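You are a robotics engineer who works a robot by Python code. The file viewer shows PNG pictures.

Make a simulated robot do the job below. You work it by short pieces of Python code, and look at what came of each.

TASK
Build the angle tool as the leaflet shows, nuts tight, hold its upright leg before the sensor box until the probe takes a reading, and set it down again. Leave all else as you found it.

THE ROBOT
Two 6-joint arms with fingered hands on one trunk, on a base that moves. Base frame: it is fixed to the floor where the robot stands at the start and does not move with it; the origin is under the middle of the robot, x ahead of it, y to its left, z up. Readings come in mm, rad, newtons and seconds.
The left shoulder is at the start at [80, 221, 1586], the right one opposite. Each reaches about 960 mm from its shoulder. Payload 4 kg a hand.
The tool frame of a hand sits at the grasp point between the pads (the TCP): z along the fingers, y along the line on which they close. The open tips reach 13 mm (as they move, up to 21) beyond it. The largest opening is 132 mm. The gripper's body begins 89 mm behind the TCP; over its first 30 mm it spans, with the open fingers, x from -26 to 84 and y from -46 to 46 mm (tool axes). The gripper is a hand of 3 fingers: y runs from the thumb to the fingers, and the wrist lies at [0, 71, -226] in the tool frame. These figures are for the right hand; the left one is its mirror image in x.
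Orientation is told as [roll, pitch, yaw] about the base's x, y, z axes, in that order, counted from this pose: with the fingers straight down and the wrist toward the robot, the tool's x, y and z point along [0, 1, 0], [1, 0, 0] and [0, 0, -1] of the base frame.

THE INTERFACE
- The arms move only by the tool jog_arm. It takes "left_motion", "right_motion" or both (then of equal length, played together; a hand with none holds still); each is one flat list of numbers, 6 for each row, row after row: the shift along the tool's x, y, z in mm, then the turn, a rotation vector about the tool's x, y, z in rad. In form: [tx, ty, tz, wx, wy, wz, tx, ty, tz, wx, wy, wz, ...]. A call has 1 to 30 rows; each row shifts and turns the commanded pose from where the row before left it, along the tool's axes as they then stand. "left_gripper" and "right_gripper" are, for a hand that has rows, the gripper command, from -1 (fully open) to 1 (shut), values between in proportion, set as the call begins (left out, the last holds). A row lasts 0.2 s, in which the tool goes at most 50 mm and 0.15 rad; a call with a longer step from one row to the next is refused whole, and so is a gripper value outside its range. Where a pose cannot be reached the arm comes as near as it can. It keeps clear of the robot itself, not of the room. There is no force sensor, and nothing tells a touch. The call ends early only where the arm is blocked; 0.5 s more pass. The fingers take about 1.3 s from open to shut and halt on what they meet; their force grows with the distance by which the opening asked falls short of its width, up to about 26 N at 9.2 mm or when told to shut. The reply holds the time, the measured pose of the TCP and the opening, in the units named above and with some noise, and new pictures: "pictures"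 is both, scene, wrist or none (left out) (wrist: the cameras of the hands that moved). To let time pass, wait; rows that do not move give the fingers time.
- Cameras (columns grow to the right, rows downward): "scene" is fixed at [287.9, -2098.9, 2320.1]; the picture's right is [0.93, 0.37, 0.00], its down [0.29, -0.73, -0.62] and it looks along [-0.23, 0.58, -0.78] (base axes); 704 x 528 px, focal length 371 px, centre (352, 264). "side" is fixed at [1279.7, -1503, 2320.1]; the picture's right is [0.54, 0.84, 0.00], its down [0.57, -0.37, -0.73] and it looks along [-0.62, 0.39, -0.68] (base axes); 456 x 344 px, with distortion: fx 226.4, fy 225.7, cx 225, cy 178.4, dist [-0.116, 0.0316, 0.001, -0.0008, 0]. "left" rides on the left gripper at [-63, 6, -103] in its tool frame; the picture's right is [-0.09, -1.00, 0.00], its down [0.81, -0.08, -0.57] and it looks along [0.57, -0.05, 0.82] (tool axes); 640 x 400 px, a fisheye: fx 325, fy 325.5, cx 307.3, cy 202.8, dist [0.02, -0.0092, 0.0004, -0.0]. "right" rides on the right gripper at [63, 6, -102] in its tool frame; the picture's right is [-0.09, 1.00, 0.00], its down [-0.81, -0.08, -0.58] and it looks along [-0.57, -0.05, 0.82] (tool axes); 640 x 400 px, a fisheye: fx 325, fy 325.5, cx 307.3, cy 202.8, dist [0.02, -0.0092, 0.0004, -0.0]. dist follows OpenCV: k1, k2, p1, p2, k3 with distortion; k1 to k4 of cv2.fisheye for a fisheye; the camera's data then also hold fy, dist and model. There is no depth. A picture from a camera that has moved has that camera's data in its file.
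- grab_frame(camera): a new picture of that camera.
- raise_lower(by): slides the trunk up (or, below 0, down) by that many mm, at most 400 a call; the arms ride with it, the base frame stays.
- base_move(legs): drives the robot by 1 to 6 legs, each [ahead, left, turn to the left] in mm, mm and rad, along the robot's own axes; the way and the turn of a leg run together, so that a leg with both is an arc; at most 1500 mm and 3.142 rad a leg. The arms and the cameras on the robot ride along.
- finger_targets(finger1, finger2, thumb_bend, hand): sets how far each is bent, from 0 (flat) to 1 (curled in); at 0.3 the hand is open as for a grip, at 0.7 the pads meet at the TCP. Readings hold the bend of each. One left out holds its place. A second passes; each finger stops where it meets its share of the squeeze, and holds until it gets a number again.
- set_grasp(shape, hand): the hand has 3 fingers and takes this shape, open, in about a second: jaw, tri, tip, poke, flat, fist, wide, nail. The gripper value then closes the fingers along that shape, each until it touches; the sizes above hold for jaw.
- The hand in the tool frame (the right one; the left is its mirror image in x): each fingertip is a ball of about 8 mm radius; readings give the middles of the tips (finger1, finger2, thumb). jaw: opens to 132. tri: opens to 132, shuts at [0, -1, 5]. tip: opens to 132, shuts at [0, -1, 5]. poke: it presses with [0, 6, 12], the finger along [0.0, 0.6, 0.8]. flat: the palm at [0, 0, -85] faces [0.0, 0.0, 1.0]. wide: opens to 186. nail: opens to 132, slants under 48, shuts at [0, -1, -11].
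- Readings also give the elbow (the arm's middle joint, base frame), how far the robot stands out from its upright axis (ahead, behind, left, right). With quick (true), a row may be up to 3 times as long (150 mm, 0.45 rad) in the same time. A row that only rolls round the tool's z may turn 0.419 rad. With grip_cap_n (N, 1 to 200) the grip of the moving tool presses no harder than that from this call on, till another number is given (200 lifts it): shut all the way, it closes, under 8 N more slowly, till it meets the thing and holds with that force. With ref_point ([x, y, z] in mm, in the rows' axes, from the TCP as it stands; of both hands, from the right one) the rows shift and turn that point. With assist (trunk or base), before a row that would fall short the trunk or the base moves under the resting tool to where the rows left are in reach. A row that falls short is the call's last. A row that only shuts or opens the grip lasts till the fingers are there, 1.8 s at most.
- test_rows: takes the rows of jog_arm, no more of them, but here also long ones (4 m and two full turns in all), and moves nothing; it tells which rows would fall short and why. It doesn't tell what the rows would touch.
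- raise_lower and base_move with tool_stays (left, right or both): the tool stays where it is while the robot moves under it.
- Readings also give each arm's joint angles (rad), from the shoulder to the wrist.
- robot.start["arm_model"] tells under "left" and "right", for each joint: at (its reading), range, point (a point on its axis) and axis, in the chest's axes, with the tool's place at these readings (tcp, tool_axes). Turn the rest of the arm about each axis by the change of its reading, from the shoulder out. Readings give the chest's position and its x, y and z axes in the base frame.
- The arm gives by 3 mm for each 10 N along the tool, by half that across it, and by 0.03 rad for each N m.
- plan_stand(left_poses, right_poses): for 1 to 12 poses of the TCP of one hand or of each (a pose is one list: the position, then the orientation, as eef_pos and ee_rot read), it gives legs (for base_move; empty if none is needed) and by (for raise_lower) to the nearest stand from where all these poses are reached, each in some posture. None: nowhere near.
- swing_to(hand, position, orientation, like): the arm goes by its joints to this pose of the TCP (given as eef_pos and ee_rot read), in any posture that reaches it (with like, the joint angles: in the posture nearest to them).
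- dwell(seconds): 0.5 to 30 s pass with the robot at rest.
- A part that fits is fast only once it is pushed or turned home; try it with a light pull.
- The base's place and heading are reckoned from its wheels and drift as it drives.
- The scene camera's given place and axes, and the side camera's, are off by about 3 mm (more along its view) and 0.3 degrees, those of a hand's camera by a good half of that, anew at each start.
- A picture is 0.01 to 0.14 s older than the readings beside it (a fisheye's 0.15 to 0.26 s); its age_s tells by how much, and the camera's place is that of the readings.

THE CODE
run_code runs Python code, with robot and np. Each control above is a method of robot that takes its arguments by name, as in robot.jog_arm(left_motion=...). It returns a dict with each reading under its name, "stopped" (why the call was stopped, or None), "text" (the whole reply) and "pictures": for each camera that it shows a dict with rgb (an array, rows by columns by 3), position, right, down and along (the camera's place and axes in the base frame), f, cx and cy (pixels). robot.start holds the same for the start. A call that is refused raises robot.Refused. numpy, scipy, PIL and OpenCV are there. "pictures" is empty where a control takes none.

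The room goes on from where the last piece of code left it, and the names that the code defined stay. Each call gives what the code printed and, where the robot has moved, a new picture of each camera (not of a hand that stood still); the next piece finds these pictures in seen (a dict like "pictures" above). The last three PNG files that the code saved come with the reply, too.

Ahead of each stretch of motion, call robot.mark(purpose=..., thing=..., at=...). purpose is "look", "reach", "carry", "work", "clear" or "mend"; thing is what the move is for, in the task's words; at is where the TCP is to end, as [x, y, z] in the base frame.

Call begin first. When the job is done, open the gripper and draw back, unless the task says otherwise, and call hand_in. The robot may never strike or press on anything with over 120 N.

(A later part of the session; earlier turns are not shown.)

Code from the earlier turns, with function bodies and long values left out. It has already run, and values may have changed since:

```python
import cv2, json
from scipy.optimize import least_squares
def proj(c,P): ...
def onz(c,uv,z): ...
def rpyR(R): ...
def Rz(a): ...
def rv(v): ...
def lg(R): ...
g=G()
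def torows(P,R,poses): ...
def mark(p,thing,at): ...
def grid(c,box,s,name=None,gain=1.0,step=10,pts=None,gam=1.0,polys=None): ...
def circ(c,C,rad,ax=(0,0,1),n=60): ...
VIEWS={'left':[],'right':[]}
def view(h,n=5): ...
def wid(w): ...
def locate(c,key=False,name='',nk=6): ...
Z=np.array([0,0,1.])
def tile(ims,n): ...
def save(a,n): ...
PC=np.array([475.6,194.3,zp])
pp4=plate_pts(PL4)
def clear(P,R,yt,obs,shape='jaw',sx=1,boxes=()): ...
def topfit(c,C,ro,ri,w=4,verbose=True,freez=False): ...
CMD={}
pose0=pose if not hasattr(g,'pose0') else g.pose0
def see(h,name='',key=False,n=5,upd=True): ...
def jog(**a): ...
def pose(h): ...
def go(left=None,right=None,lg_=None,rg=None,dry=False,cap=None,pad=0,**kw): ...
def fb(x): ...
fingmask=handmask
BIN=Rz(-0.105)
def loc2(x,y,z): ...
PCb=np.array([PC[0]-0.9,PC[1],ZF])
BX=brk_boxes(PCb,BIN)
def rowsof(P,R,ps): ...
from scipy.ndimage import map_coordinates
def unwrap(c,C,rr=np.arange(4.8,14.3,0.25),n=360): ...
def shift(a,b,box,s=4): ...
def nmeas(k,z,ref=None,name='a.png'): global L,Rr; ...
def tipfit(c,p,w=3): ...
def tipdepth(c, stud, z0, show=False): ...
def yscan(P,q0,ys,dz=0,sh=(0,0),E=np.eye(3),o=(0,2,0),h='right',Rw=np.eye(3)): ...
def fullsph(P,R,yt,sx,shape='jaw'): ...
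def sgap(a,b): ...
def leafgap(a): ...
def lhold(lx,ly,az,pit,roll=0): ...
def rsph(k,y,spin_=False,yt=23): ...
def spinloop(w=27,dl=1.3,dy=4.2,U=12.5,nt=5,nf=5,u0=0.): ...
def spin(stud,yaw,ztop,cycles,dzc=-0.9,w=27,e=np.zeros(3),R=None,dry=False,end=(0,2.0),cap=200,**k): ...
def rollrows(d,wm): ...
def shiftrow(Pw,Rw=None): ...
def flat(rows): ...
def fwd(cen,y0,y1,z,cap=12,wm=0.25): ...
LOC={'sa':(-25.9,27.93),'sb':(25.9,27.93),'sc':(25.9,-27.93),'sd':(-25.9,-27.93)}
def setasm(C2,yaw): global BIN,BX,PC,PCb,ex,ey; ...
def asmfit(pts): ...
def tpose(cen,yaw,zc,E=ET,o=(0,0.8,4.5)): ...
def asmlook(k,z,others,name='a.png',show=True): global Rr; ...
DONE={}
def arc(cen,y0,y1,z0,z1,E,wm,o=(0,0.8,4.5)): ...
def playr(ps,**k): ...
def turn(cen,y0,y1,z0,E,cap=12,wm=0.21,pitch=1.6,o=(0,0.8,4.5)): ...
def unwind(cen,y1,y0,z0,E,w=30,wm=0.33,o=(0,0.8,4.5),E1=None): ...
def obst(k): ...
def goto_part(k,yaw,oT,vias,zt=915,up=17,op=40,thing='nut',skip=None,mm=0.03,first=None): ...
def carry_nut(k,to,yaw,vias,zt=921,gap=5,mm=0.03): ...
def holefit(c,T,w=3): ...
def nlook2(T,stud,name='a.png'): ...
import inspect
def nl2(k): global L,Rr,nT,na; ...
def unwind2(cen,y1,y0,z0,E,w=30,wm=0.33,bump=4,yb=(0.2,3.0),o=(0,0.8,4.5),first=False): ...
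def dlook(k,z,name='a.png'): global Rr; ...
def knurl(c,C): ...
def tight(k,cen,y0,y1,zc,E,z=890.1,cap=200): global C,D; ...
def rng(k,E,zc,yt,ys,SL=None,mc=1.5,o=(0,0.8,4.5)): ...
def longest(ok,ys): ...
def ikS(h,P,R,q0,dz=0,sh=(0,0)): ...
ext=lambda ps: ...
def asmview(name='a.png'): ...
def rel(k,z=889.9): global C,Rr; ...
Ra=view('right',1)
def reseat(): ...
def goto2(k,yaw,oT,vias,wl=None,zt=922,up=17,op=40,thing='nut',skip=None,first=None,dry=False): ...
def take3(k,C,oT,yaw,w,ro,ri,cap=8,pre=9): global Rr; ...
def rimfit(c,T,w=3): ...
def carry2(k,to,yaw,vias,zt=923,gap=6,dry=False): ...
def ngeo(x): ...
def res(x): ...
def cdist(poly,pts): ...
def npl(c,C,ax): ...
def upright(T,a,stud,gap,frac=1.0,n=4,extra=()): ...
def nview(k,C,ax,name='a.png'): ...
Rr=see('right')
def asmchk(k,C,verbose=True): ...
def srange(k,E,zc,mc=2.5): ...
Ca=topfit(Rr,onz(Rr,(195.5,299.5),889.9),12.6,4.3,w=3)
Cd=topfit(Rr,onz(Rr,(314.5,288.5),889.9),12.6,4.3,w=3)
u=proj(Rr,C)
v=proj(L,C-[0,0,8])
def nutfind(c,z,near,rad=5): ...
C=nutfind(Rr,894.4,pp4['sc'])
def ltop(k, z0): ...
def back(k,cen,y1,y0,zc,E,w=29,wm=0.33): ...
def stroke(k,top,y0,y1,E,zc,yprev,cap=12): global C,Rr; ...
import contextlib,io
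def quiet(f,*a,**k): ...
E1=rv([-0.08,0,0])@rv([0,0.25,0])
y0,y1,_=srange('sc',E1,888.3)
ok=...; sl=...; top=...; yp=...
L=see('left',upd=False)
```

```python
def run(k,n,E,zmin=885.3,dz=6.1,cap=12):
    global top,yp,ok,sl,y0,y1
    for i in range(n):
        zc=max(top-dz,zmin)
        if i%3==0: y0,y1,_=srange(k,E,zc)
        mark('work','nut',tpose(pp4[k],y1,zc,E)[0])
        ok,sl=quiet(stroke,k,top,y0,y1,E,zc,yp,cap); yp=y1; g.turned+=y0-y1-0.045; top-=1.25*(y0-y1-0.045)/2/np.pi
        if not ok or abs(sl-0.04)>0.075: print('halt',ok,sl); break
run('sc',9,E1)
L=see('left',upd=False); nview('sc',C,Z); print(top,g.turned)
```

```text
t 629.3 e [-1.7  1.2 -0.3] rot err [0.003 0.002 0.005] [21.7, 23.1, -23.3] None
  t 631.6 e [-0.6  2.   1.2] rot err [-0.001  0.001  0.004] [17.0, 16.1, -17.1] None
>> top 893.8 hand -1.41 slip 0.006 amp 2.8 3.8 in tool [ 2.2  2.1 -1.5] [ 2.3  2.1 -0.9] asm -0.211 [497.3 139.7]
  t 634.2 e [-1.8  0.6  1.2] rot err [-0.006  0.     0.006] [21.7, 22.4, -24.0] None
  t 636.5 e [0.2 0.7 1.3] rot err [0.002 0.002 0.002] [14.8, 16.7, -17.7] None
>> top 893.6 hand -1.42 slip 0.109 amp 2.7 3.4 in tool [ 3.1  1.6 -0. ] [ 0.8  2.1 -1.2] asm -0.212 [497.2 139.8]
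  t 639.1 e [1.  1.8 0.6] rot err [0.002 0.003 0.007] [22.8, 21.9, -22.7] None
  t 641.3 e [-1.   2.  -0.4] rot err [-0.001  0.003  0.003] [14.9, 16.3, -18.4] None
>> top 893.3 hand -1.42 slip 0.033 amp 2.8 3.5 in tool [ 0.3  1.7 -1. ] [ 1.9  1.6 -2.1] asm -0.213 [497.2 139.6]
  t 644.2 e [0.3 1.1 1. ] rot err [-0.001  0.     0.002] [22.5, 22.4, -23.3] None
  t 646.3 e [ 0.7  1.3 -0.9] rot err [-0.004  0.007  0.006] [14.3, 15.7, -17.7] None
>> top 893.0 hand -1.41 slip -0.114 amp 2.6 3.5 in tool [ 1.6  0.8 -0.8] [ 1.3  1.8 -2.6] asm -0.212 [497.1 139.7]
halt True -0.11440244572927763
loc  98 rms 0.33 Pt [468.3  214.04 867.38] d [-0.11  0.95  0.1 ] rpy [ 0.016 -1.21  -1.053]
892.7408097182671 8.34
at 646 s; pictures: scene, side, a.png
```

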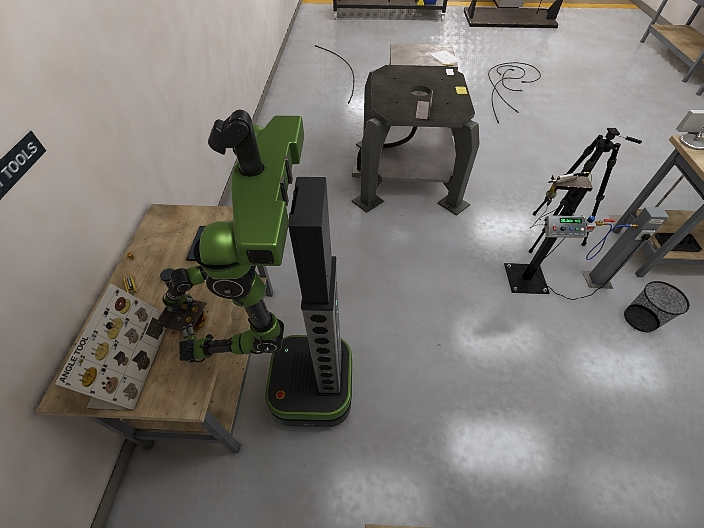

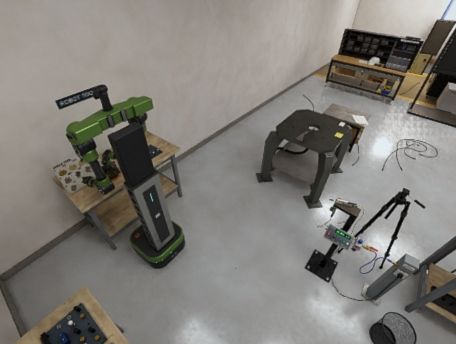

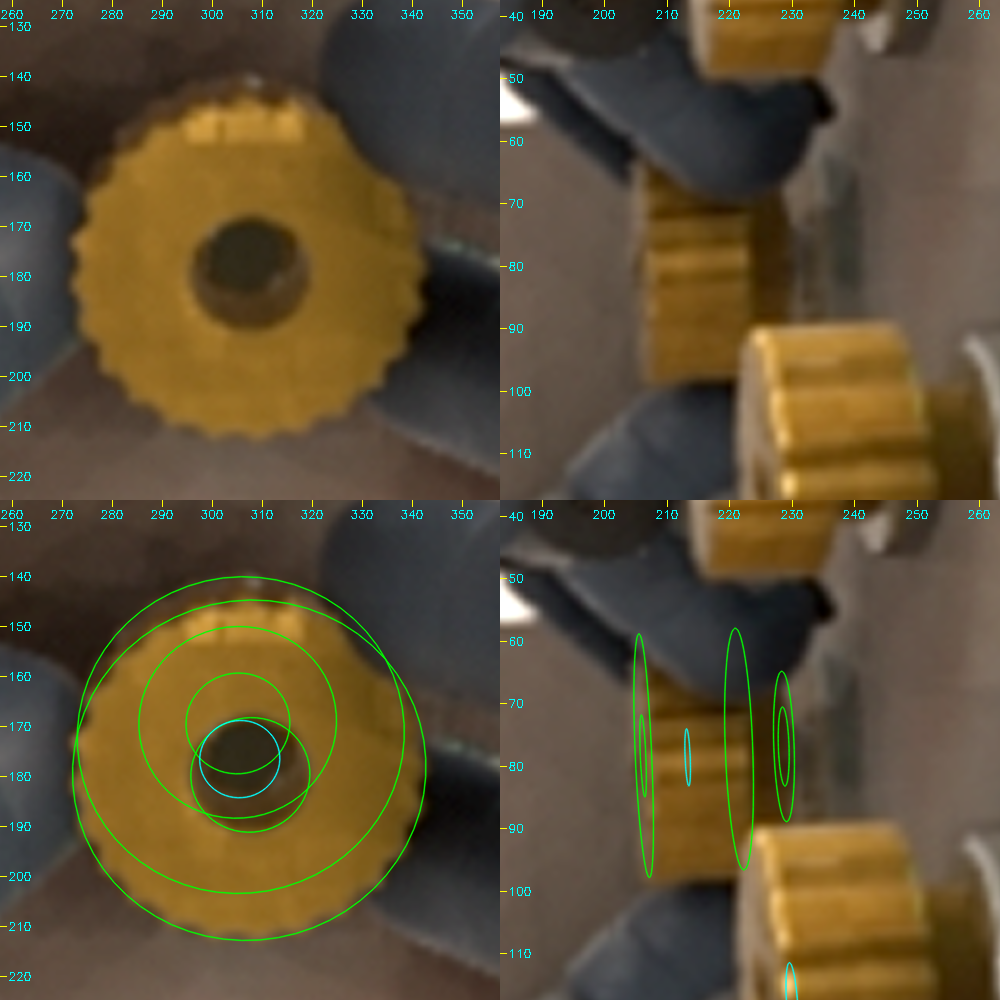

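```python
def run(k,n,E,zmin=885.3,dz=6.1,cap=12):
    global top,yp,ok,sl,y0,y1
    for i in range(n):
        zc=max(top-dz,zmin)
        if i%3==0: y0,y1,_=srange(k,E,zc)
        mark('work','nut',tpose(pp4[k],y1,zc,E)[0])
        ok,sl=quiet(stroke,k,top,y0,y1,E,zc,yp,cap); yp=y1; g.turned+=y0-y1-0.06; top-=1.25*(y0-y1-0.06)/2/np.pi
        if not ok: print('halt',ok,sl); break
run('sc',6,E1)
L=see('left',upd=False); nview('sc',C,Z); print(top,g.turned)
```

```text
t 649.0 e [-0.   2.2  0.2] rot err [-0.002  0.001  0.003] [22.5, 21.4, -22.9] None
  t 652.0 e [-0.1 -0.3  0.3] rot err [-0.     0.005  0.006] [15.8, 16.3, -17.6] None
>> top 892.7 hand -1.41 slip 0.012 amp 2.8 4.1 in tool [ 1.3  1.9 -1.2] [ 0.7  1.7 -2.2] asm -0.212 [497.3 139.8]
  t 654.8 e [-0.6 -0.5  0.8] rot err [-0.     0.001  0.007] [23.0, 22.2, -23.9] None
  t 656.9 e [-1.5 -1.1  0.9] rot err [-0.001  0.008  0.007] [13.6, 14.8, -18.8] None
>> top 892.5 hand -1.41 slip 0.113 amp 3.1 3.6 in tool [ 1.8  0.8 -0.9] [ 0.7  0.2 -2.2] asm -0.213 [497.1 139.4]
  t 659.6 e [-0.9  0.4  1.1] rot err [ 0.001 -0.     0.005] [21.5, 21.4, -24.8] None
  t 662.4 e [-0.3  0.6 -0.4] rot err [-0.002  0.009  0.008] [15.0, 16.4, -17.5] None
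>> top 892.2 hand -1.41 slip 0.053 amp 2.8 3.5 in tool [ 1.2  1.2 -0.1] [ 1.4  2.  -2.2] asm -0.214 [497.1 139.4]
  t 665.1 e [-1.4  1.2  0.4] rot err [-0.002  0.     0.005] [21.7, 23.1, -24.3] None
  t 668.2 e [0.1 0.2 0. ] rot err [-0.004  0.006  0.004] [15.1, 15.4, -18.6] None
>> top 891.9 hand -1.42 slip 0.009 amp 2.6 3.6 in tool [ 1.2  1.6 -1.4] [ 1.1  1.9 -1.7] asm -0.214 [497.  139.4]
  t 671.2 e [-0.1  0.3  1.1] rot err [-0.002  0.004  0.006] [22.5, 22.9, -24.1] None
  t 673.4 e [-0.3  0.6 -0.5] rot err [0.001 0.01  0.008] [15.3, 15.5, -19.0] None
>> top 891.7 hand -1.41 slip -0.116 amp 2.4 4.0 in tool [ 1.2  2.  -0.3] [ 1.3  1.7 -2.9] asm -0.215 [497.1 139.3]
  t 676.4 e [-0.4  0.7 -1. ] rot err [-0.002  0.004  0.006] [22.8, 22.9, -23.7] None
  t 678.5 e [ 0.9  0.4 -0.2] rot err [-0.004  0.006  0.007] [14.8, 15.9, -17.2] None
>> top 891.4 hand -1.41 slip 0.041 amp 3.0 3.5 in tool [ 1.9  1.3 -1.8] [ 0.3  2.  -1.8] asm -0.216 [497.1 139.4]
loc  97 rms 0.35 Pt [468.2  213.98 867.42] d [-0.08  1.01  0.25] rpy [ 0.018 -1.21  -1.054]
891.1174292987297 16.499999999999996
at 679 s; pictures: scene, side, a.png
```

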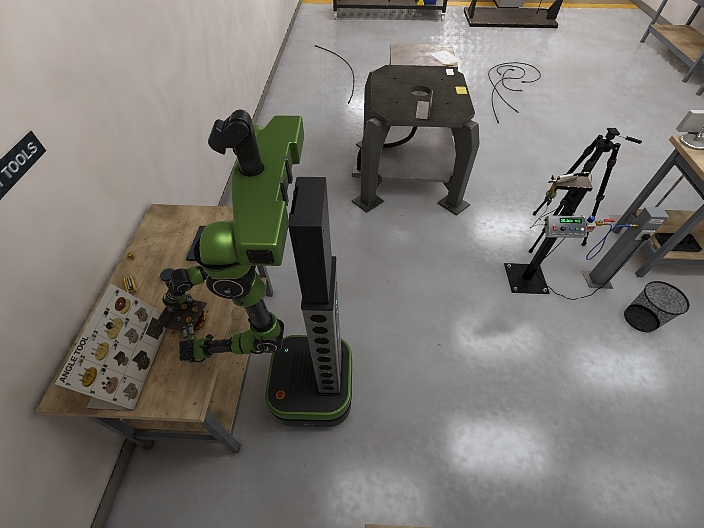

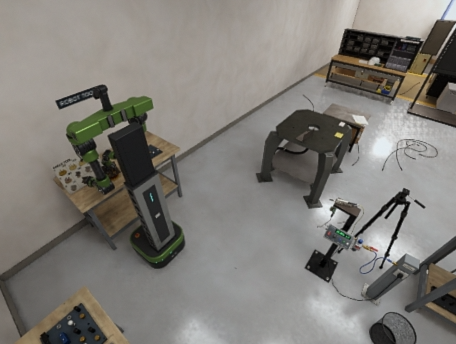

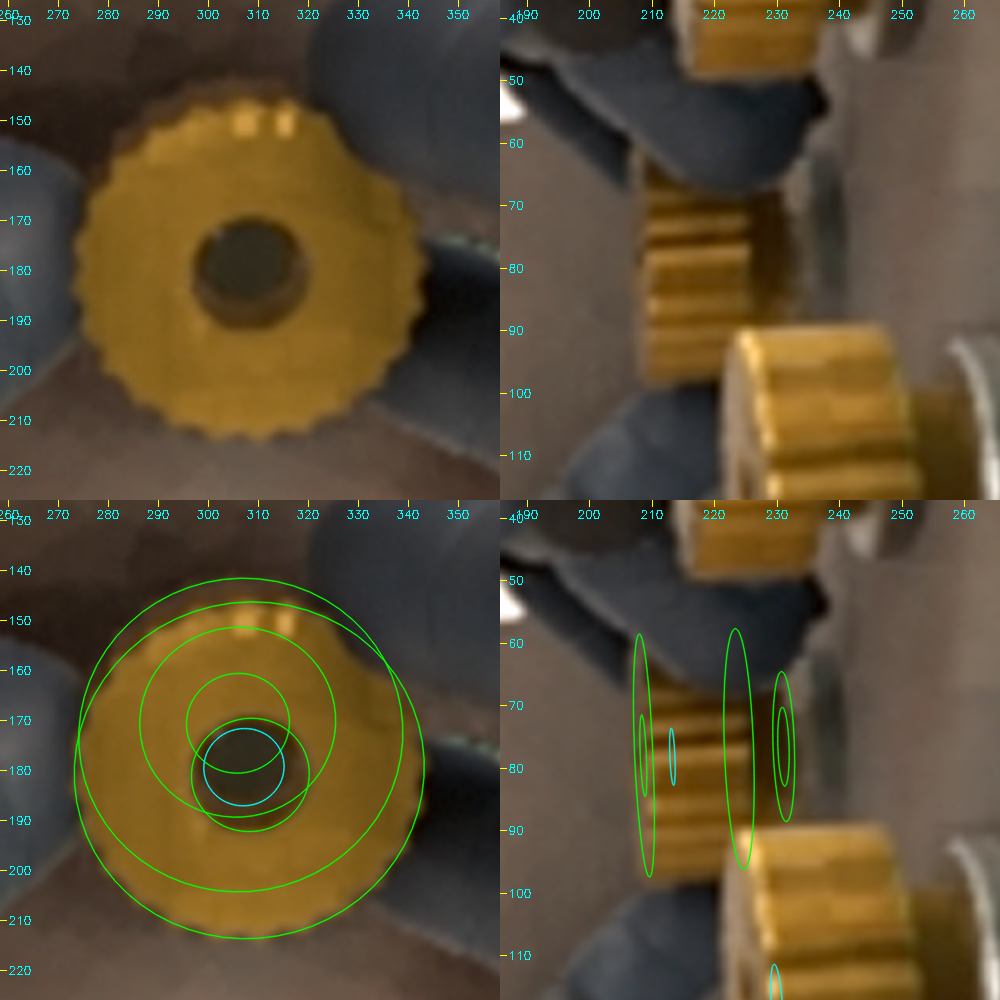

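```python
E3=rv([-0.06,0,0])@rv([0,0.18,0])
run('sc',3,E3,zmin=884.9,dz=6.0)
L=see('left',upd=False); nview('sc',C,Z); print(top,g.turned,y0,y1)
```

```text
t 681.0 e [-0.4  0.6  1.4] rot err [-0.004  0.003  0.004] [23.4, 22.6, -24.1] None
  t 683.2 e [-0.4  0.1 -0.3] rot err [0.002 0.008 0.01 ] [13.7, 16.9, -17.7] None
>> top 891.1 hand -1.26 slip -0.090 amp 2.2 3.7 in tool [ 0.4  1.1 -0.3] [ 0.3  1.  -2.3] asm -0.218 [496.9 139.4]
  t 685.9 e [0.2 0.5 0.1] rot err [0.001 0.003 0.007] [21.9, 22.5, -23.8] None
  t 689.6 e [0.1 0.5 0.2] rot err [-0.002  0.005  0.006] [14.3, 15.1, -18.2] None
>> top 890.9 hand -1.26 slip 0.033 amp 2.3 3.7 in tool [ 1.1  0.8 -1.8] [ 0.7  1.2 -2.2] asm -0.221 [497.  139.1]
  t 692.8 e [0.2 0.  0.4] rot err [0.001 0.002 0.001] [22.0, 21.9, -24.2] None
  t 694.9 e [-0.  -0.5 -0.4] rot err [-0.     0.003  0.003] [13.8, 16.3, -18.9] None
>> top 890.6 hand -1.27 slip 0.028 amp 2.0 3.7 in tool [ 0.1 -0.7 -0.1] [ 0.7  0.9 -3.2] asm -0.221 [496.8 139.1]
loc  101 rms 0.34 Pt [468.19 213.89 867.29] d [-0.04  1.04  0.02] rpy [ 0.016 -1.21  -1.053]
890.3952637444501 20.13 -1.18 -2.45
at 695 s; pictures: scene, right, side, a.png
```

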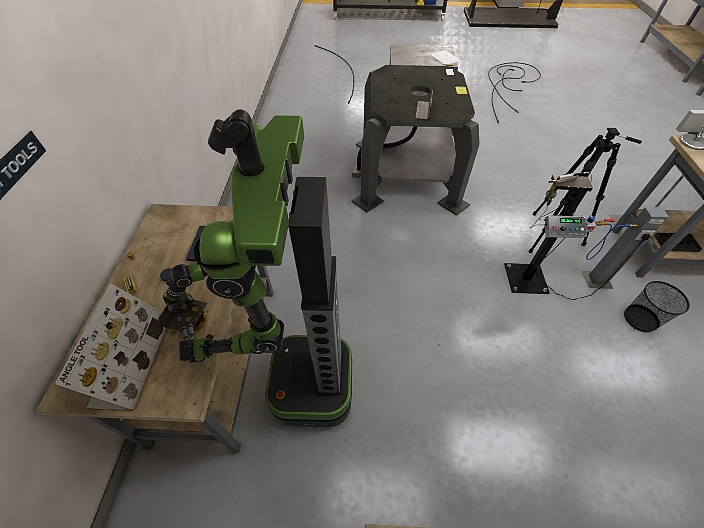

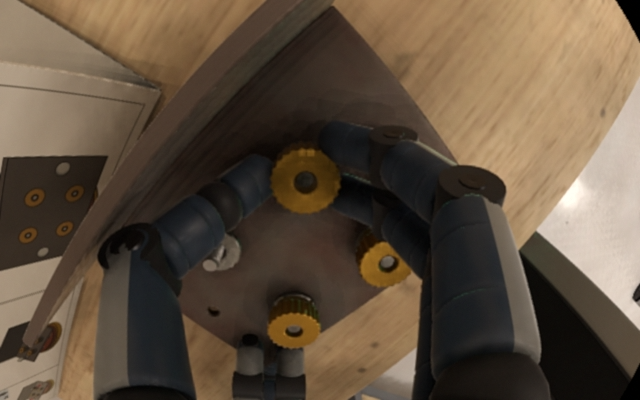

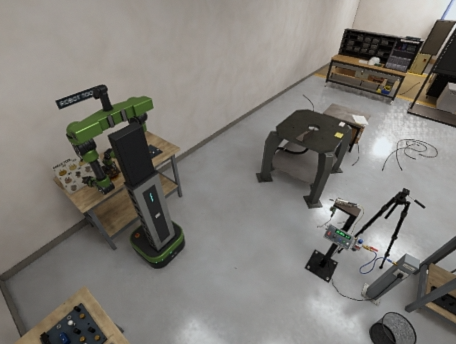

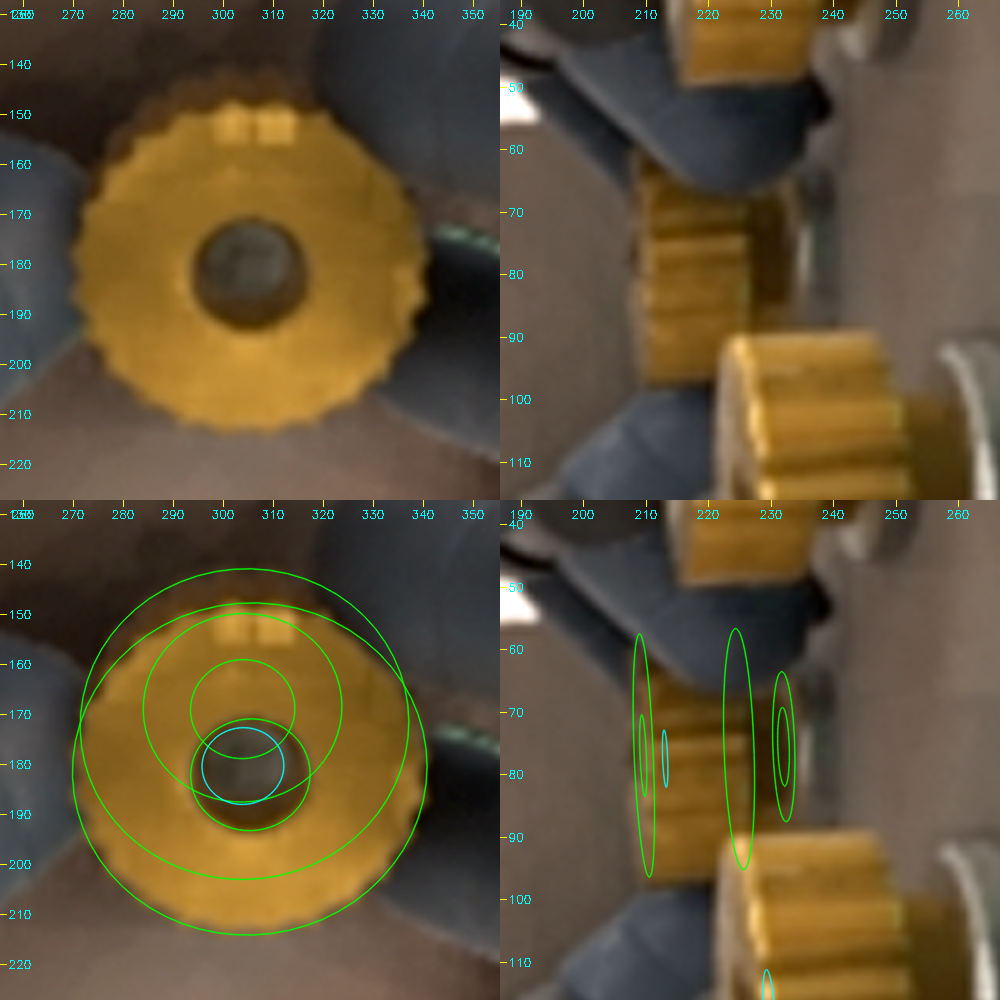

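```python
def finish(k,E,zc,ns,cap=12,cap2=None):
    global Rr,C,yp,top
    T=2*np.pi/24; wr=lambda a:(a+T/2)%T-T/2
    for s in range(ns):
        y0,y1,_=srange(k,E,zc); cen=pp4[k].copy(); mark('work','nut',tpose(cen,y1,zc,E)[0]); back(k,cen,yp,y0,zc,E)
        Rr=see('right'); C=nutfind(Rr,top,pp4[k]); A=asmchk(k,C,False); setasm(*A); cen=0.5*(pp4[k]+C); k0=knurl(Rr,C); t0=Rr['Rt'].T@(C-Rr['Pt']); y=y0
        print('>> open: teeth-asm %.3f'%((k0[0]-A[1])%T),t0.round(1))
        for j in range(3):
            dy=min(0.393,y-y1); ps=arc(cen,y,y-dy,zc,zc-0.05,E,0.15)
            if j==0: playr([tpose(cen,y,zc,E)]*2+ps,right_gripper=1,grip_cap_n=cap)
            else: playr(ps,**({'right_gripper':1,'grip_cap_n':cap2} if cap2 else {}))
            y-=dy; yp=y; Rr=see('right',upd=False); C=nutfind(Rr,top,pp4[k]); k1=knurl(Rr,C); t1=Rr['Rt'].T@(C-Rr['Pt']); A=asmchk(k,C,False); sl=wr(k1[0]-k0[0]-(k1[2]-k0[2])); tp=Rr['tips']
            print('>> hand %.2f slip %.3f teeth-asm %.3f amp %.1f'%(k1[2]-k0[2],sl,(k1[0]-A[1])%T,k1[1]),t1.round(1),A[0].round(1),'%.3f'%A[1],tp[:,1])
            top-=0.2*dy; g.turned+=dy; k0=k1
            if (abs(sl)>0.07 and j>0) or min(tp[:2,1])<11 or tp[2,1]>-14.5 or np.linalg.norm((t1-t0)[:2])>3: print('>> halt'); return False
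            t0=t1
    return True
run('sc',1,E3,zmin=884.9,dz=6.0)
E4=rv([-0.05,0,0])@rv([0,0.15,0])
if ok: quiet(finish,'sc',E4,884.7,2)
L=see('left',upd=False); nview('sc',C,Z); print(top,g.turned)
```

```text
t 697.4 e [-0.6 -0.4  0.1] rot err [-0.003  0.003  0.002] [22.4, 22.8, -24.2] None
  t 699.5 e [-0.5  1.3  0.5] rot err [-0.001  0.002  0.006] [15.7, 15.4, -17.7] None
>> top 890.4 hand -1.27 slip -0.106 amp 2.3 4.0 in tool [ 1.7  0.4 -1.6] [ 0.8  1.5 -1.5] asm -0.220 [496.9 139.3]
  t 702.2 e [-2.   1.4  0.1] rot err [0.002 0.002 0.006] [22.5, 23.1, -23.9] None
>> open: teeth-asm 0.095 [ 1.4  1.9 -0.6]
  t 703.9 e [-1.2  0.3 -0.9] rot err [-0.003  0.011  0.005] [15.9, 15.5, -18.6] None
>> hand -0.38 slip 0.094 teeth-asm 0.071 amp 2.2 [ 1.1  1.5 -2.1] [496.7 139.2] -0.219 [ 15.9  15.5 -18.6]
  t 705.2 e [-0.4  0.8 -0.6] rot err [-0.003  0.008  0.003] [15.9, 15.5, -18.6] None
>> hand -0.40 slip -0.012 teeth-asm 0.180 amp 2.1 [ 0.8  1.4 -2. ] [496.5 139.6] -0.216 [ 15.9  15.5 -18.6]
  t 707.1 e [-0.   1.4 -0.8] rot err [-0.     0.006  0.003] [15.9, 15.5, -18.6] None
>> hand -0.40 slip 0.008 teeth-asm 0.055 amp 3.9 [ 1.4  1.6 -2.2] [496.7 139.9] -0.217 [ 15.9  15.5 -18.6]
  t 709.7 e [-0.2  0.1 -0.3] rot err [-0.001  0.002  0.005] [21.7, 22.4, -23.0] None
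>> open: teeth-asm 0.069 [ 1.2  1.5 -0.3]
  t 712.0 e [-1.5  0.9 -0.3] rot err [0.001 0.005 0.003] [16.8, 14.8, -19.6] None
>> hand -0.39 slip -0.121 teeth-asm 0.073 amp 1.1 [ 1.6  0.7 -0.8] [496.6 139.5] -0.219 [ 16.8  14.8 -19.6]
  t 713.4 e [-0.5  0.8 -0.5] rot err [0.001 0.007 0.002] [14.9, 14.7, -18.0] None
>> hand -0.39 slip 0.040 teeth-asm 0.242 amp 2.2 [ 1.3  0.8 -1.1] [496.6 139.6] -0.215 [ 14.9  14.7 -18. ]
  t 714.8 e [-0.3  1.4 -0.6] rot err [-0.004  0.005  0.001] [14.9, 14.7, -18.0] None
>> hand -0.40 slip 0.020 teeth-asm 0.133 amp 4.1 [ 1.8  1.1 -1.3] [496.1 139.4] -0.220 [ 14.9  14.7 -18. ]
loc  94 rms 0.30 Pt [468.2  214.11 867.22] d [0.1  1.   0.04] rpy [ 0.017 -1.21  -1.053]
889.6809524562346 23.708000000000002
at 715 s; pictures: scene, side, a.png
```

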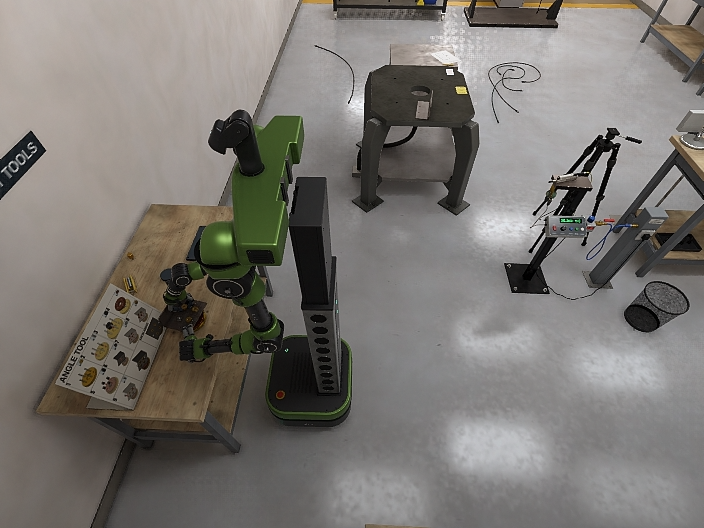

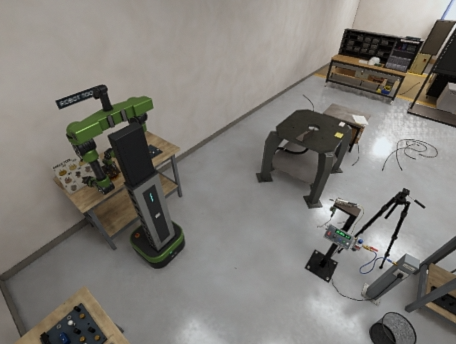

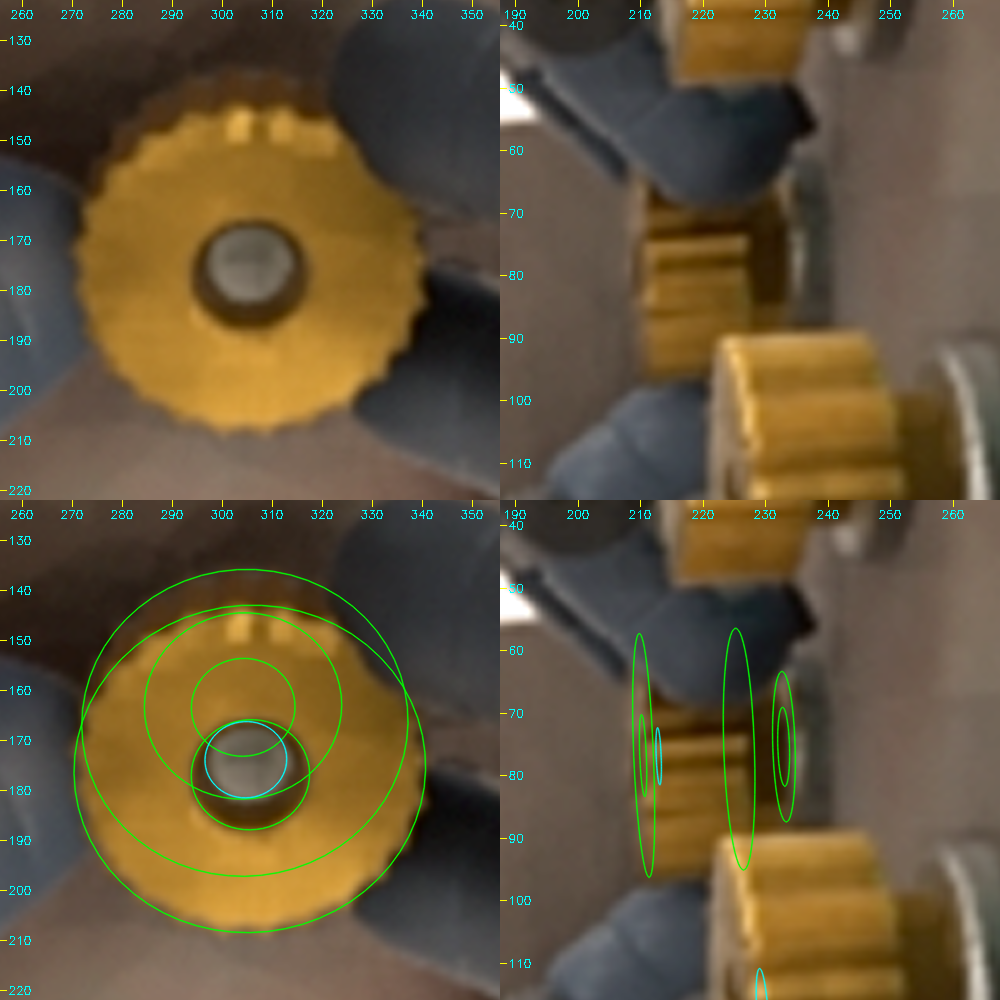

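```python
top=890.1
r_=quiet(finish,'sc',E4,884.7,2)
L=see('left',upd=False); nview('sc',C,Z); print(top,g.turned,r_)
```

```text
t 717.5 e [-1.5  1.3  1.1] rot err [0.    0.001 0.   ] [22.2, 21.9, -22.2] None
>> open: teeth-asm 0.144 [ 1.6  1.9 -0.4]
  t 719.2 e [-0.2  1.2  0.2] rot err [-0.003  0.003  0.004] [15.4, 15.7, -17.9] None
>> hand -0.38 slip 0.100 teeth-asm 0.127 amp 1.7 [ 0.7  1.7 -2. ] [496.7 139.1] -0.220 [ 15.4  15.7 -17.9]
  t 720.5 e [ 0.   0.6 -0.1] rot err [-0.005  0.005  0.003] [11.9, 14.3, -15.6] None
>> hand -0.39 slip 0.034 teeth-asm 0.027 amp 1.4 [ 0.6  1.7 -2. ] [496.4 139.5] -0.219 [ 11.9  14.3 -15.6]
  t 721.8 e [0.2 1.  2.3] rot err [0.004 0.001 0.007] [11.9, 12.4, -12.3] None
>> hand -0.40 slip 0.090 teeth-asm 0.246 amp 0.1 [ 3.4 -4.3  1.2] [501.7 140.5] -0.222 [ 11.9  12.4 -12.3]
>> halt
loc  96 rms 0.35 Pt [467.7  213.75 867.6 ] d [0.49 1.07 0.15] rpy [ 0.018 -1.21  -1.056]
889.8641999999999 24.887000000000004 False
at 724 s; pictures: scene, right, side, a.png
```

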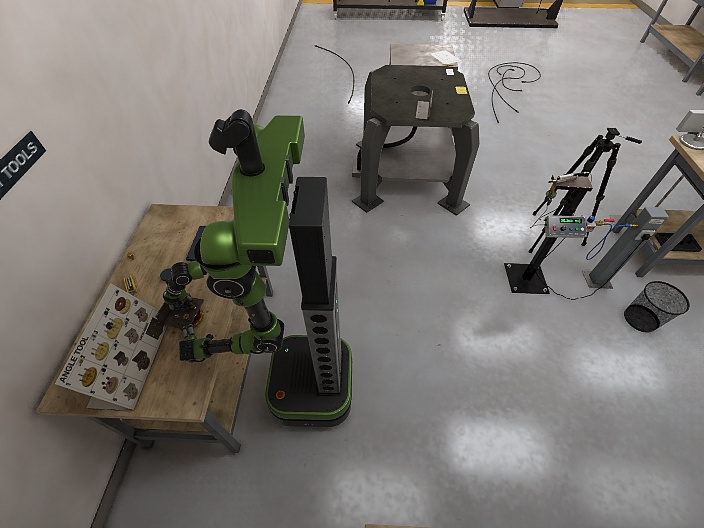

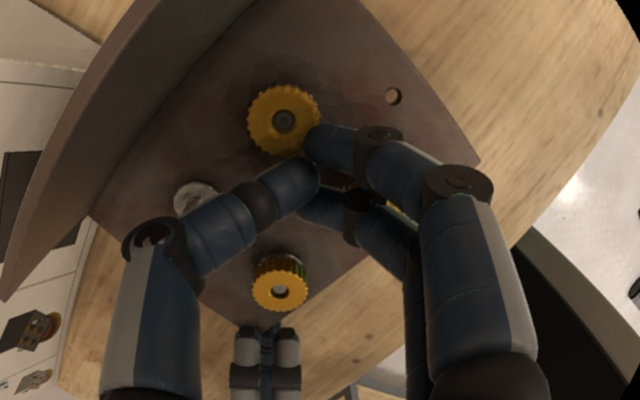

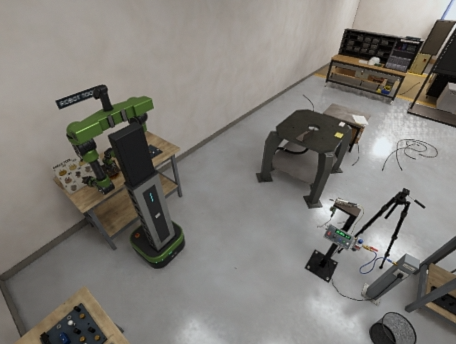

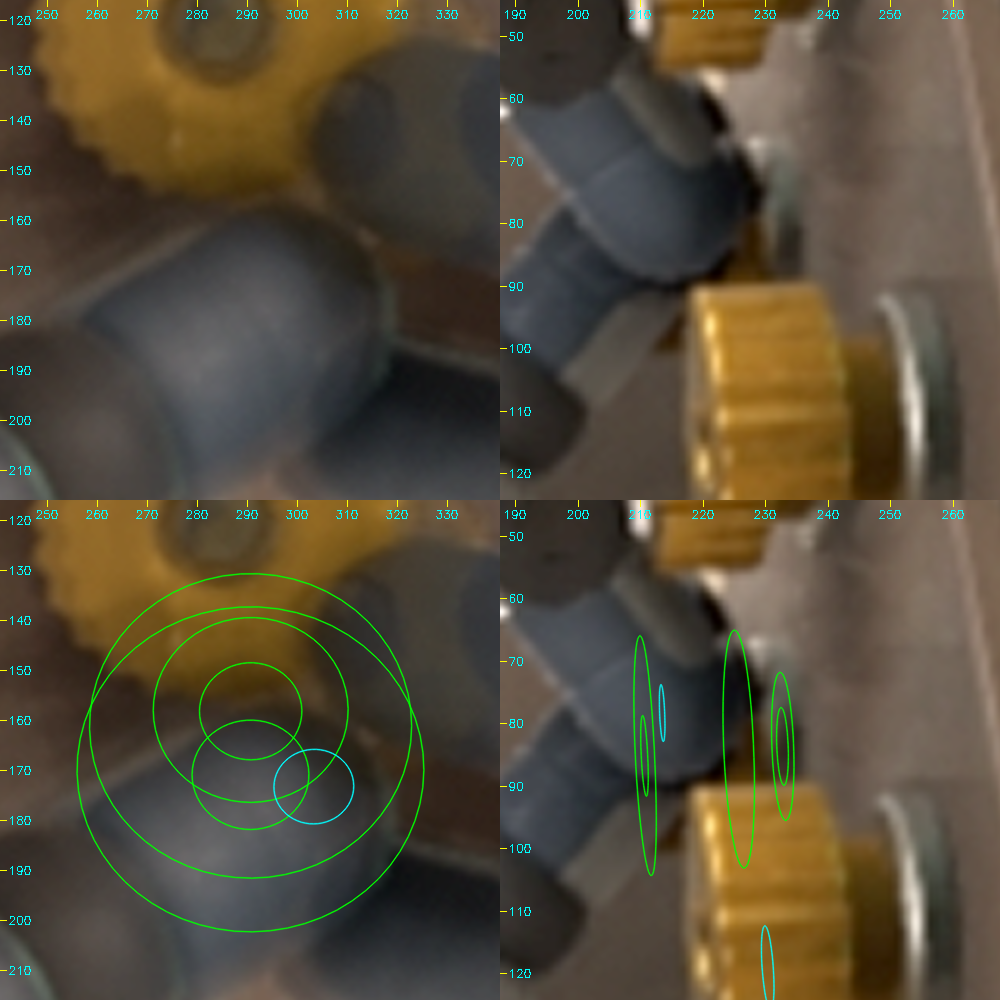

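```python
Rr=see('right',upd=False); L=see('left',upd=False); print(Rr['Pt']-CMD['right'][0])
Cc=nutfind(Rr,889.9,onz(Rr,(283.5,120.5),889.9)); Ca=nutfind(Rr,889.9,onz(Rr,(279.5,290),889.9))
setasm(*asmfit({'sc':Cc,'sa':Ca})); kk=knurl(Rr,Cc); ka=knurl(Rr,Ca); T=2*np.pi/24; print('sc teeth-asm',(kk[0]-g.ay)%T,kk[1],'sa',(ka[0]-g.ay)%T,ka[1],tipdepth(Rr,Cc,889.9))
print([(BIN.T@(L['Pt']+L['Rt']@t-PCb)).round(1) for t in L['tips']],[(BIN.T@(Rr['Pt']+Rr['Rt']@t-PCb)).round(1) for t in Rr['tips']])
asmview(); print(leafgap if 'leafgap' in globals() else '',loc2(70,80,0),loc2(70,-80,0))
```

```text
loc  117 rms 0.32 Pt [515.92 106.81 890.61] d [ 0.78  0.24 -0.4 ] rpy [ 0.148 -0.059 -2.422]
loc  96 rms 0.35 Pt [467.68 213.76 867.62] d [0.47 1.09 0.17] rpy [ 0.018 -1.21  -1.056]
[-0.36  -0.432  1.552]
asm [513.53 125.39 -18.16] res [-0.1  0.2  0.1 -0.2]
sc teeth-asm 0.16513347382731391 4.287315109134164 sa 0.14557085403107548 6.025539400217823 (2.91, 0.18)
[array([-64.2,  64. ,   4.2]), array([-46. ,  79.9,   4.4]), array([-61.2,  79. , -17.1])] [array([  8.2, -35.3,  16. ]), array([-10.9, -20.9,  14.5]), array([13.5, -8.5, 16.6])]
<function leafgap at 0x7fe521232700> [596.831 191.43    0.   ] [567.934  34.061   0.   ]
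at 724 s; pictures: a.png
```

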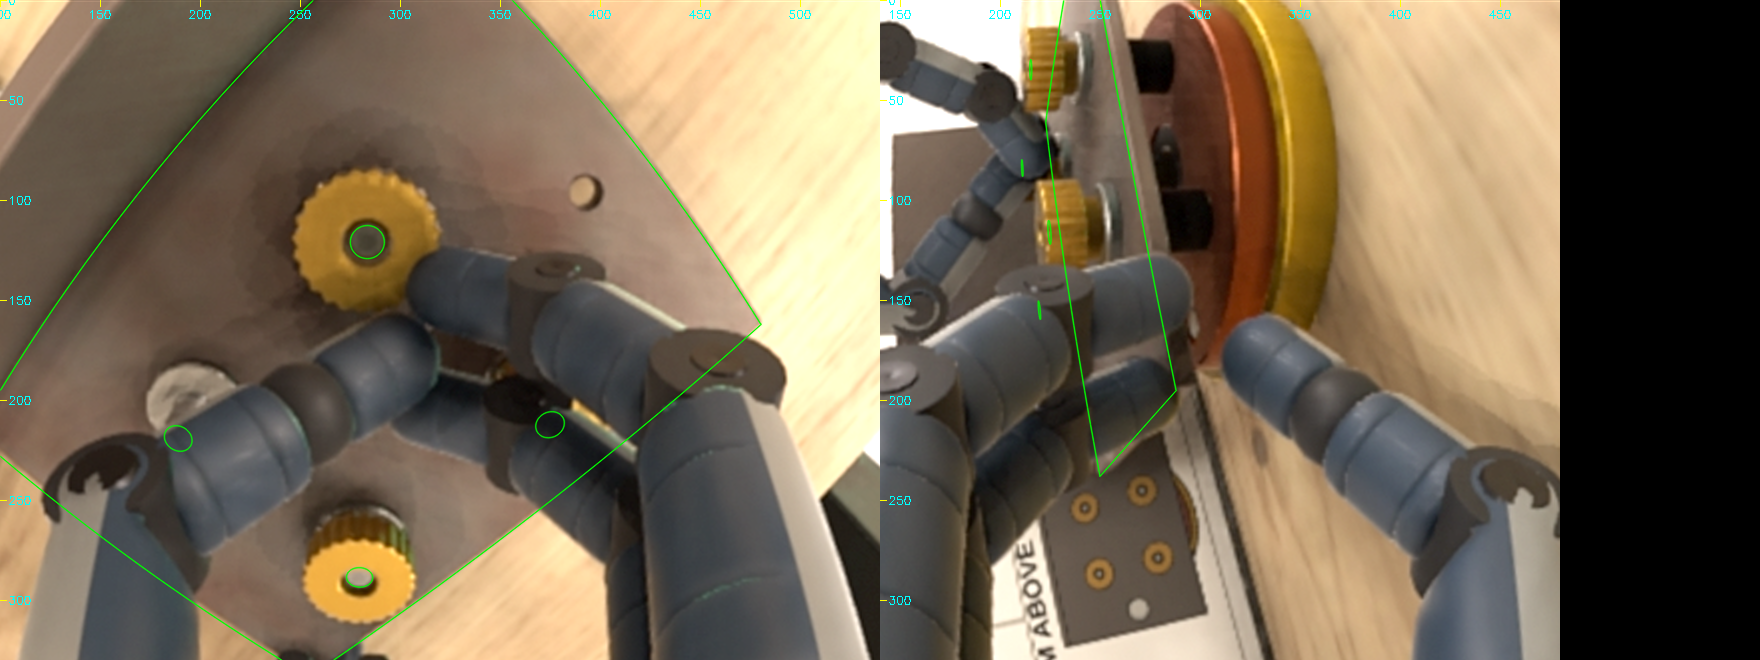

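```python
V=VIEWS['right']; print(len(V),type(V),type(V[-1]) if isinstance(V,list) else '')
if isinstance(V,list): print(V[-1].keys() if isinstance(V[-1],dict) else len(V[-1]))
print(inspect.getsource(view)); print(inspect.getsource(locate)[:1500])
for nm,c in (('Rr0',g.Rr0),('Ra',Ra)):
    print(nm,c.keys())
```

```text
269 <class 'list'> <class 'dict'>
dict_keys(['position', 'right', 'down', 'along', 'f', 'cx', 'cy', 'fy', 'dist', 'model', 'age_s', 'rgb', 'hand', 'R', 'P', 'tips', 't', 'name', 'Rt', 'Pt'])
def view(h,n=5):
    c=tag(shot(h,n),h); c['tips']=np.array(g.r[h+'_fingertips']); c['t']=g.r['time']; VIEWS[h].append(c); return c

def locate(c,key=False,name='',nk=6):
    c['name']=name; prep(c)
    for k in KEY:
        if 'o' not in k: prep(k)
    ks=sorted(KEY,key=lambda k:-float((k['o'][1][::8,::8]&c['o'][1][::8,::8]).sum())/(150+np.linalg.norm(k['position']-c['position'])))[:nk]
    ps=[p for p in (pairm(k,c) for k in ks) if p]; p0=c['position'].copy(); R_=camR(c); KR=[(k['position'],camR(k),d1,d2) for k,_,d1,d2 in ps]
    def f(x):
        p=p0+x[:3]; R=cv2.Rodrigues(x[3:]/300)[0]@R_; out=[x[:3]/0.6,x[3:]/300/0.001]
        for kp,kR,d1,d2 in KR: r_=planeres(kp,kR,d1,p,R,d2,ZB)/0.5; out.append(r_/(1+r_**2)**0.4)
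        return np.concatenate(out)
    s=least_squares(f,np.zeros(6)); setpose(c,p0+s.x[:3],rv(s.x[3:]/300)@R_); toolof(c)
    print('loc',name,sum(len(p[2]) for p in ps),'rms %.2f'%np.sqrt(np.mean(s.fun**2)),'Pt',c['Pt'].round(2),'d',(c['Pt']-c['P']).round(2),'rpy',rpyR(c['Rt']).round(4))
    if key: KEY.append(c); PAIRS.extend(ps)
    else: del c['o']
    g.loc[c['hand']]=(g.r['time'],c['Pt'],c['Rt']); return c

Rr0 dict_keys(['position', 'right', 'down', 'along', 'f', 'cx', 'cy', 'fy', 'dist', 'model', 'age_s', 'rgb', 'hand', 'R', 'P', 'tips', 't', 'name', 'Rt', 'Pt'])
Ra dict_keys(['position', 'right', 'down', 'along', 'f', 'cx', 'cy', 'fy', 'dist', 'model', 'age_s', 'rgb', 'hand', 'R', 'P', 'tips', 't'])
at 724 s; pictures: none, as the robot has not moved
```

```python
HIST=[(481,(472.7,192.75),-0.111),(487,(473.2,193.7),-0.111),(498,(473.7,194.3),-0.108),(510,(473.8,194.5),-0.106),(521,(473.9,194),-0.095),(526,(474,193),-0.095),(537,(474.8,194.1),-0.087),(543.5,(468,188.2),-0.223),(562,(483,159.1),-0.166),(572,(482.9,153.6),-0.183),(577,(485.6,152.5),-0.2),(582,(486.5,148.6),-0.212),(585,(487.4,147.3),-0.214),(591,(490.7,144.5),-0.242),(605,(493,141.4),-0.25),(610,(497.2,140.3),-0.205),(670,(497,139.3),-0.218)]
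last=-1
for c in V:
    if 'Pt' not in c or c['t']<480 or c['t']==last or c['t']>722: continue
    last=c['t']; h=[x for x in HIST if x[0]<=c['t']+0.6][-1]; out={}
    hm=fingmask(c,grow=2)
    for j in ('sa','sd'):
        p=np.r_[np.array(h[1])+Rz(h[2])[:2,:2]@LOC[j],889.9]; u=circ(c,p,13,n=16)
        if u.min()<3 or u[:,0].max()>636 or u[:,1].max()>396 or hm[u[:,1].astype(int),u[:,0].astype(int)].mean()>0.45: continue
        try: q=nutfind(c,889.9,p,3); out[j]=(q,knurl(c,q))
        except Exception: pass
    if 'sd' in out and (c['t']<626 or int(c['t'])%4==0):
        ya=h[2]
        if 'sa' in out and c['t']>530: d=out['sa'][0]-out['sd'][0]; ya=np.arctan2(d[1],d[0])-np.pi/2
        print('t %.0f hand %.2f'%(c['t'],rpyR(c['Rt'])[2]),{j:'%.3f (%.1f)'%((v[1][0]-ya)%T,v[1][1]) for j,v in out.items()})
```

```text
Traceback (most recent call last):
  File "code336", line 4, in <module>
    if 'Pt' not in c or c['t']<480 or c['t']==last or c['t']>722: continue
                        ~^^^^^
KeyError: 't'
at 724 s; pictures: none, as the robot has not moved
```

```python
last=-1
for c in V:
    if 'Pt' not in c or 't' not in c or c['t']<480 or c['t']==last or c['t']>722: continue
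    last=c['t']; h=[x for x in HIST if x[0]<=c['t']+0.6][-1]; out={}
    hm=fingmask(c,grow=2)
    for j in ('sa','sd'):
        p=np.r_[np.array(h[1])+Rz(h[2])[:2,:2]@LOC[j],889.9]; u=circ(c,p,13,n=16)
        if u.min()<3 or u[:,0].max()>636 or u[:,1].max()>396 or hm[u[:,1].astype(int),u[:,0].astype(int)].mean()>0.45: continue
        try: q=nutfind(c,889.9,p,3); out[j]=(q,knurl(c,q))
        except Exception: pass
    if 'sd' in out and (c['t']<626 or int(c['t'])%4==0):
        ya=h[2]
        if 'sa' in out and c['t']>530: d=out['sa'][0]-out['sd'][0]; ya=np.arctan2(d[1],d[0])-np.pi/2
        print('t %.0f hand %.2f'%(c['t'],rpyR(c['Rt'])[2]),{j:'%.3f (%.1f)'%((v[1][0]-ya)%T,v[1][1]) for j,v in out.items()})
```

```text
t 481 hand -2.05 {'sd': '0.057 (3.6)'}
t 493 hand -2.05 {'sd': '0.057 (4.7)'}
t 498 hand -2.71 {'sa': '0.199 (3.6)', 'sd': '0.048 (3.8)'}
t 505 hand -2.05 {'sd': '0.060 (4.7)'}
t 516 hand -2.05 {'sd': '0.070 (4.2)'}
t 526 hand -0.29 {'sd': '0.053 (4.9)'}
t 532 hand -2.01 {'sd': '0.059 (4.8)'}
t 540 hand 2.38 {'sd': '0.080 (0.6)'}
t 544 hand 2.38 {'sd': '0.058 (8.1)'}
t 549 hand 0.31 {'sa': '0.012 (5.5)', 'sd': '0.066 (4.3)'}
t 551 hand 0.30 {'sa': '0.016 (4.8)', 'sd': '0.066 (4.1)'}
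t 555 hand 0.30 {'sa': '0.123 (0.2)', 'sd': '0.113 (0.3)'}
t 566 hand 0.13 {'sa': '0.013 (4.8)', 'sd': '0.068 (4.1)'}
t 568 hand 0.13 {'sa': '0.012 (7.7)', 'sd': '0.066 (5.5)'}
t 569 hand -0.27 {'sd': '0.053 (3.8)'}
t 573 hand 0.06 {'sa': '0.088 (5.5)', 'sd': '0.070 (4.0)'}
t 574 hand 0.06 {'sa': '0.089 (7.4)', 'sd': '0.066 (5.3)'}
t 576 hand 0.06 {'sd': '0.063 (4.8)'}
t 578 hand -0.33 {'sd': '0.064 (4.4)'}
t 580 hand 0.04 {'sa': '0.143 (7.1)', 'sd': '0.068 (4.9)'}
t 582 hand -0.05 {'sa': '0.067 (8.8)', 'sd': '0.071 (5.1)'}
t 582 hand -0.15 {'sd': '0.072 (4.4)'}
t 585 hand 0.02 {'sa': '0.136 (8.6)', 'sd': '0.069 (5.1)'}
t 587 hand 0.02 {'sd': '0.065 (5.2)'}
t 591 hand -0.16 {'sa': '0.152 (5.1)', 'sd': '0.065 (4.4)'}
t 606 hand -1.45 {'sd': '0.072 (0.5)'}
t 608 hand -1.46 {'sd': '0.068 (2.6)'}
t 609 hand -1.46 {'sd': '0.077 (3.0)'}
t 617 hand -1.79 {'sa': '0.147 (4.9)', 'sd': '0.069 (2.1)'}
t 618 hand -1.09 {'sa': '0.138 (5.5)', 'sd': '0.081 (1.9)'}
t 624 hand -1.09 {'sa': '0.141 (5.4)', 'sd': '0.083 (2.1)'}
t 644 hand -1.08 {'sa': '0.141 (4.6)', 'sd': '0.066 (2.9)'}
t 676 hand -1.08 {'sa': '0.135 (4.6)', 'sd': '0.072 (2.0)'}
t 693 hand -1.17 {'sd': '0.069 (2.2)'}
t 712 hand -1.64 {'sd': '0.089 (1.3)'}
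t 720 hand -2.03 {'sa': '0.151 (3.8)', 'sd': '0.069 (2.2)'}
at 724 s; pictures: none, as the robot has not moved
```

```python
DONE['sc']=889.9; LB=(-35,59,-0.8,0.37)
CMD['left']=(L['Pt'].copy(),L['Rt'].copy(),0.); PL,RL=pose('left'); PB0,RB0=lhold(*LB); print(PB0-PL)
P,R=pose('right'); mark('mend','nut',tpose(pp4['sc'],-1.5,884.7,E4)[0])
jog(right_motion=flat(torows(P,R,[(P+[0,0,z],R) for z in (3,9,15,19)])),left_motion=flat(torows(PL,RL,[(PL+[0,0,z],RL) for z in (2,4,5,5)])),left_gripper=wid(14))
P,R=pose('right'); Pr,Rr_=tpose(pp4['sc'],-1.5,900,E4)
go(right=[(Pr+[0,0,3],Rr_,14,3),(Pr,Rr_,4)],left=[(PB0+[0,0,0.5],RB0,6)],rg=wid(30),pad=1)
L=see('left'); Rr=see('right'); C=nutfind(Rr,889.9,pp4['sc']); setasm(*asmchk('sc',C)); kk=knurl(Rr,C); print('teeth-asm',(kk[0]-g.ay)%T,kk[1])
print([(BIN.T@(L['Pt']+L['Rt']@t-PCb)).round(1) for t in L['tips']]); asmview()
```

```text
[ 19.85  -20.686   3.676]
left t 728.6 P [487.2 192.9 871.6] e [-0.3 -0.2 -0.2] rpy [-0.007 -1.204 -0.972] w 13.4 stopped None
right t 728.6 P [533.3  93.4 903.2] e [ 0.  -0.8 -1.2] rpy [ 0.142 -0.055 -1.494] w 31.5 stopped None
loc  25 rms 0.27 Pt [487.55 192.7  872.16] d [ 0.   -0.28  0.33] rpy [-0.006 -1.204 -0.973]
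   err vs cmd [ 0.02 -0.38  0.37] [-0.004 -0.     0.003]
loc  366 rms 0.25 Pt [533.56  93.47 902.57] d [ 0.24 -0.2  -0.68] rpy [ 0.143 -0.054 -1.494]
   err vs cmd [ 0.34 -0.74 -1.83] [-0.004  0.006  0.006]
   asm [513.1 124.9 -18.7] ['sc', 'sb', 'sd'] res 0.4
teeth-asm 0.18068530603573296 1.1389464316755755
[array([-38.7,  45.6,  12.6]), array([-21.5,  63.2,  11.8]), array([-39.1,  64.1, -15.9])]
at 729 s; pictures: scene, right, left, side, a.png
```

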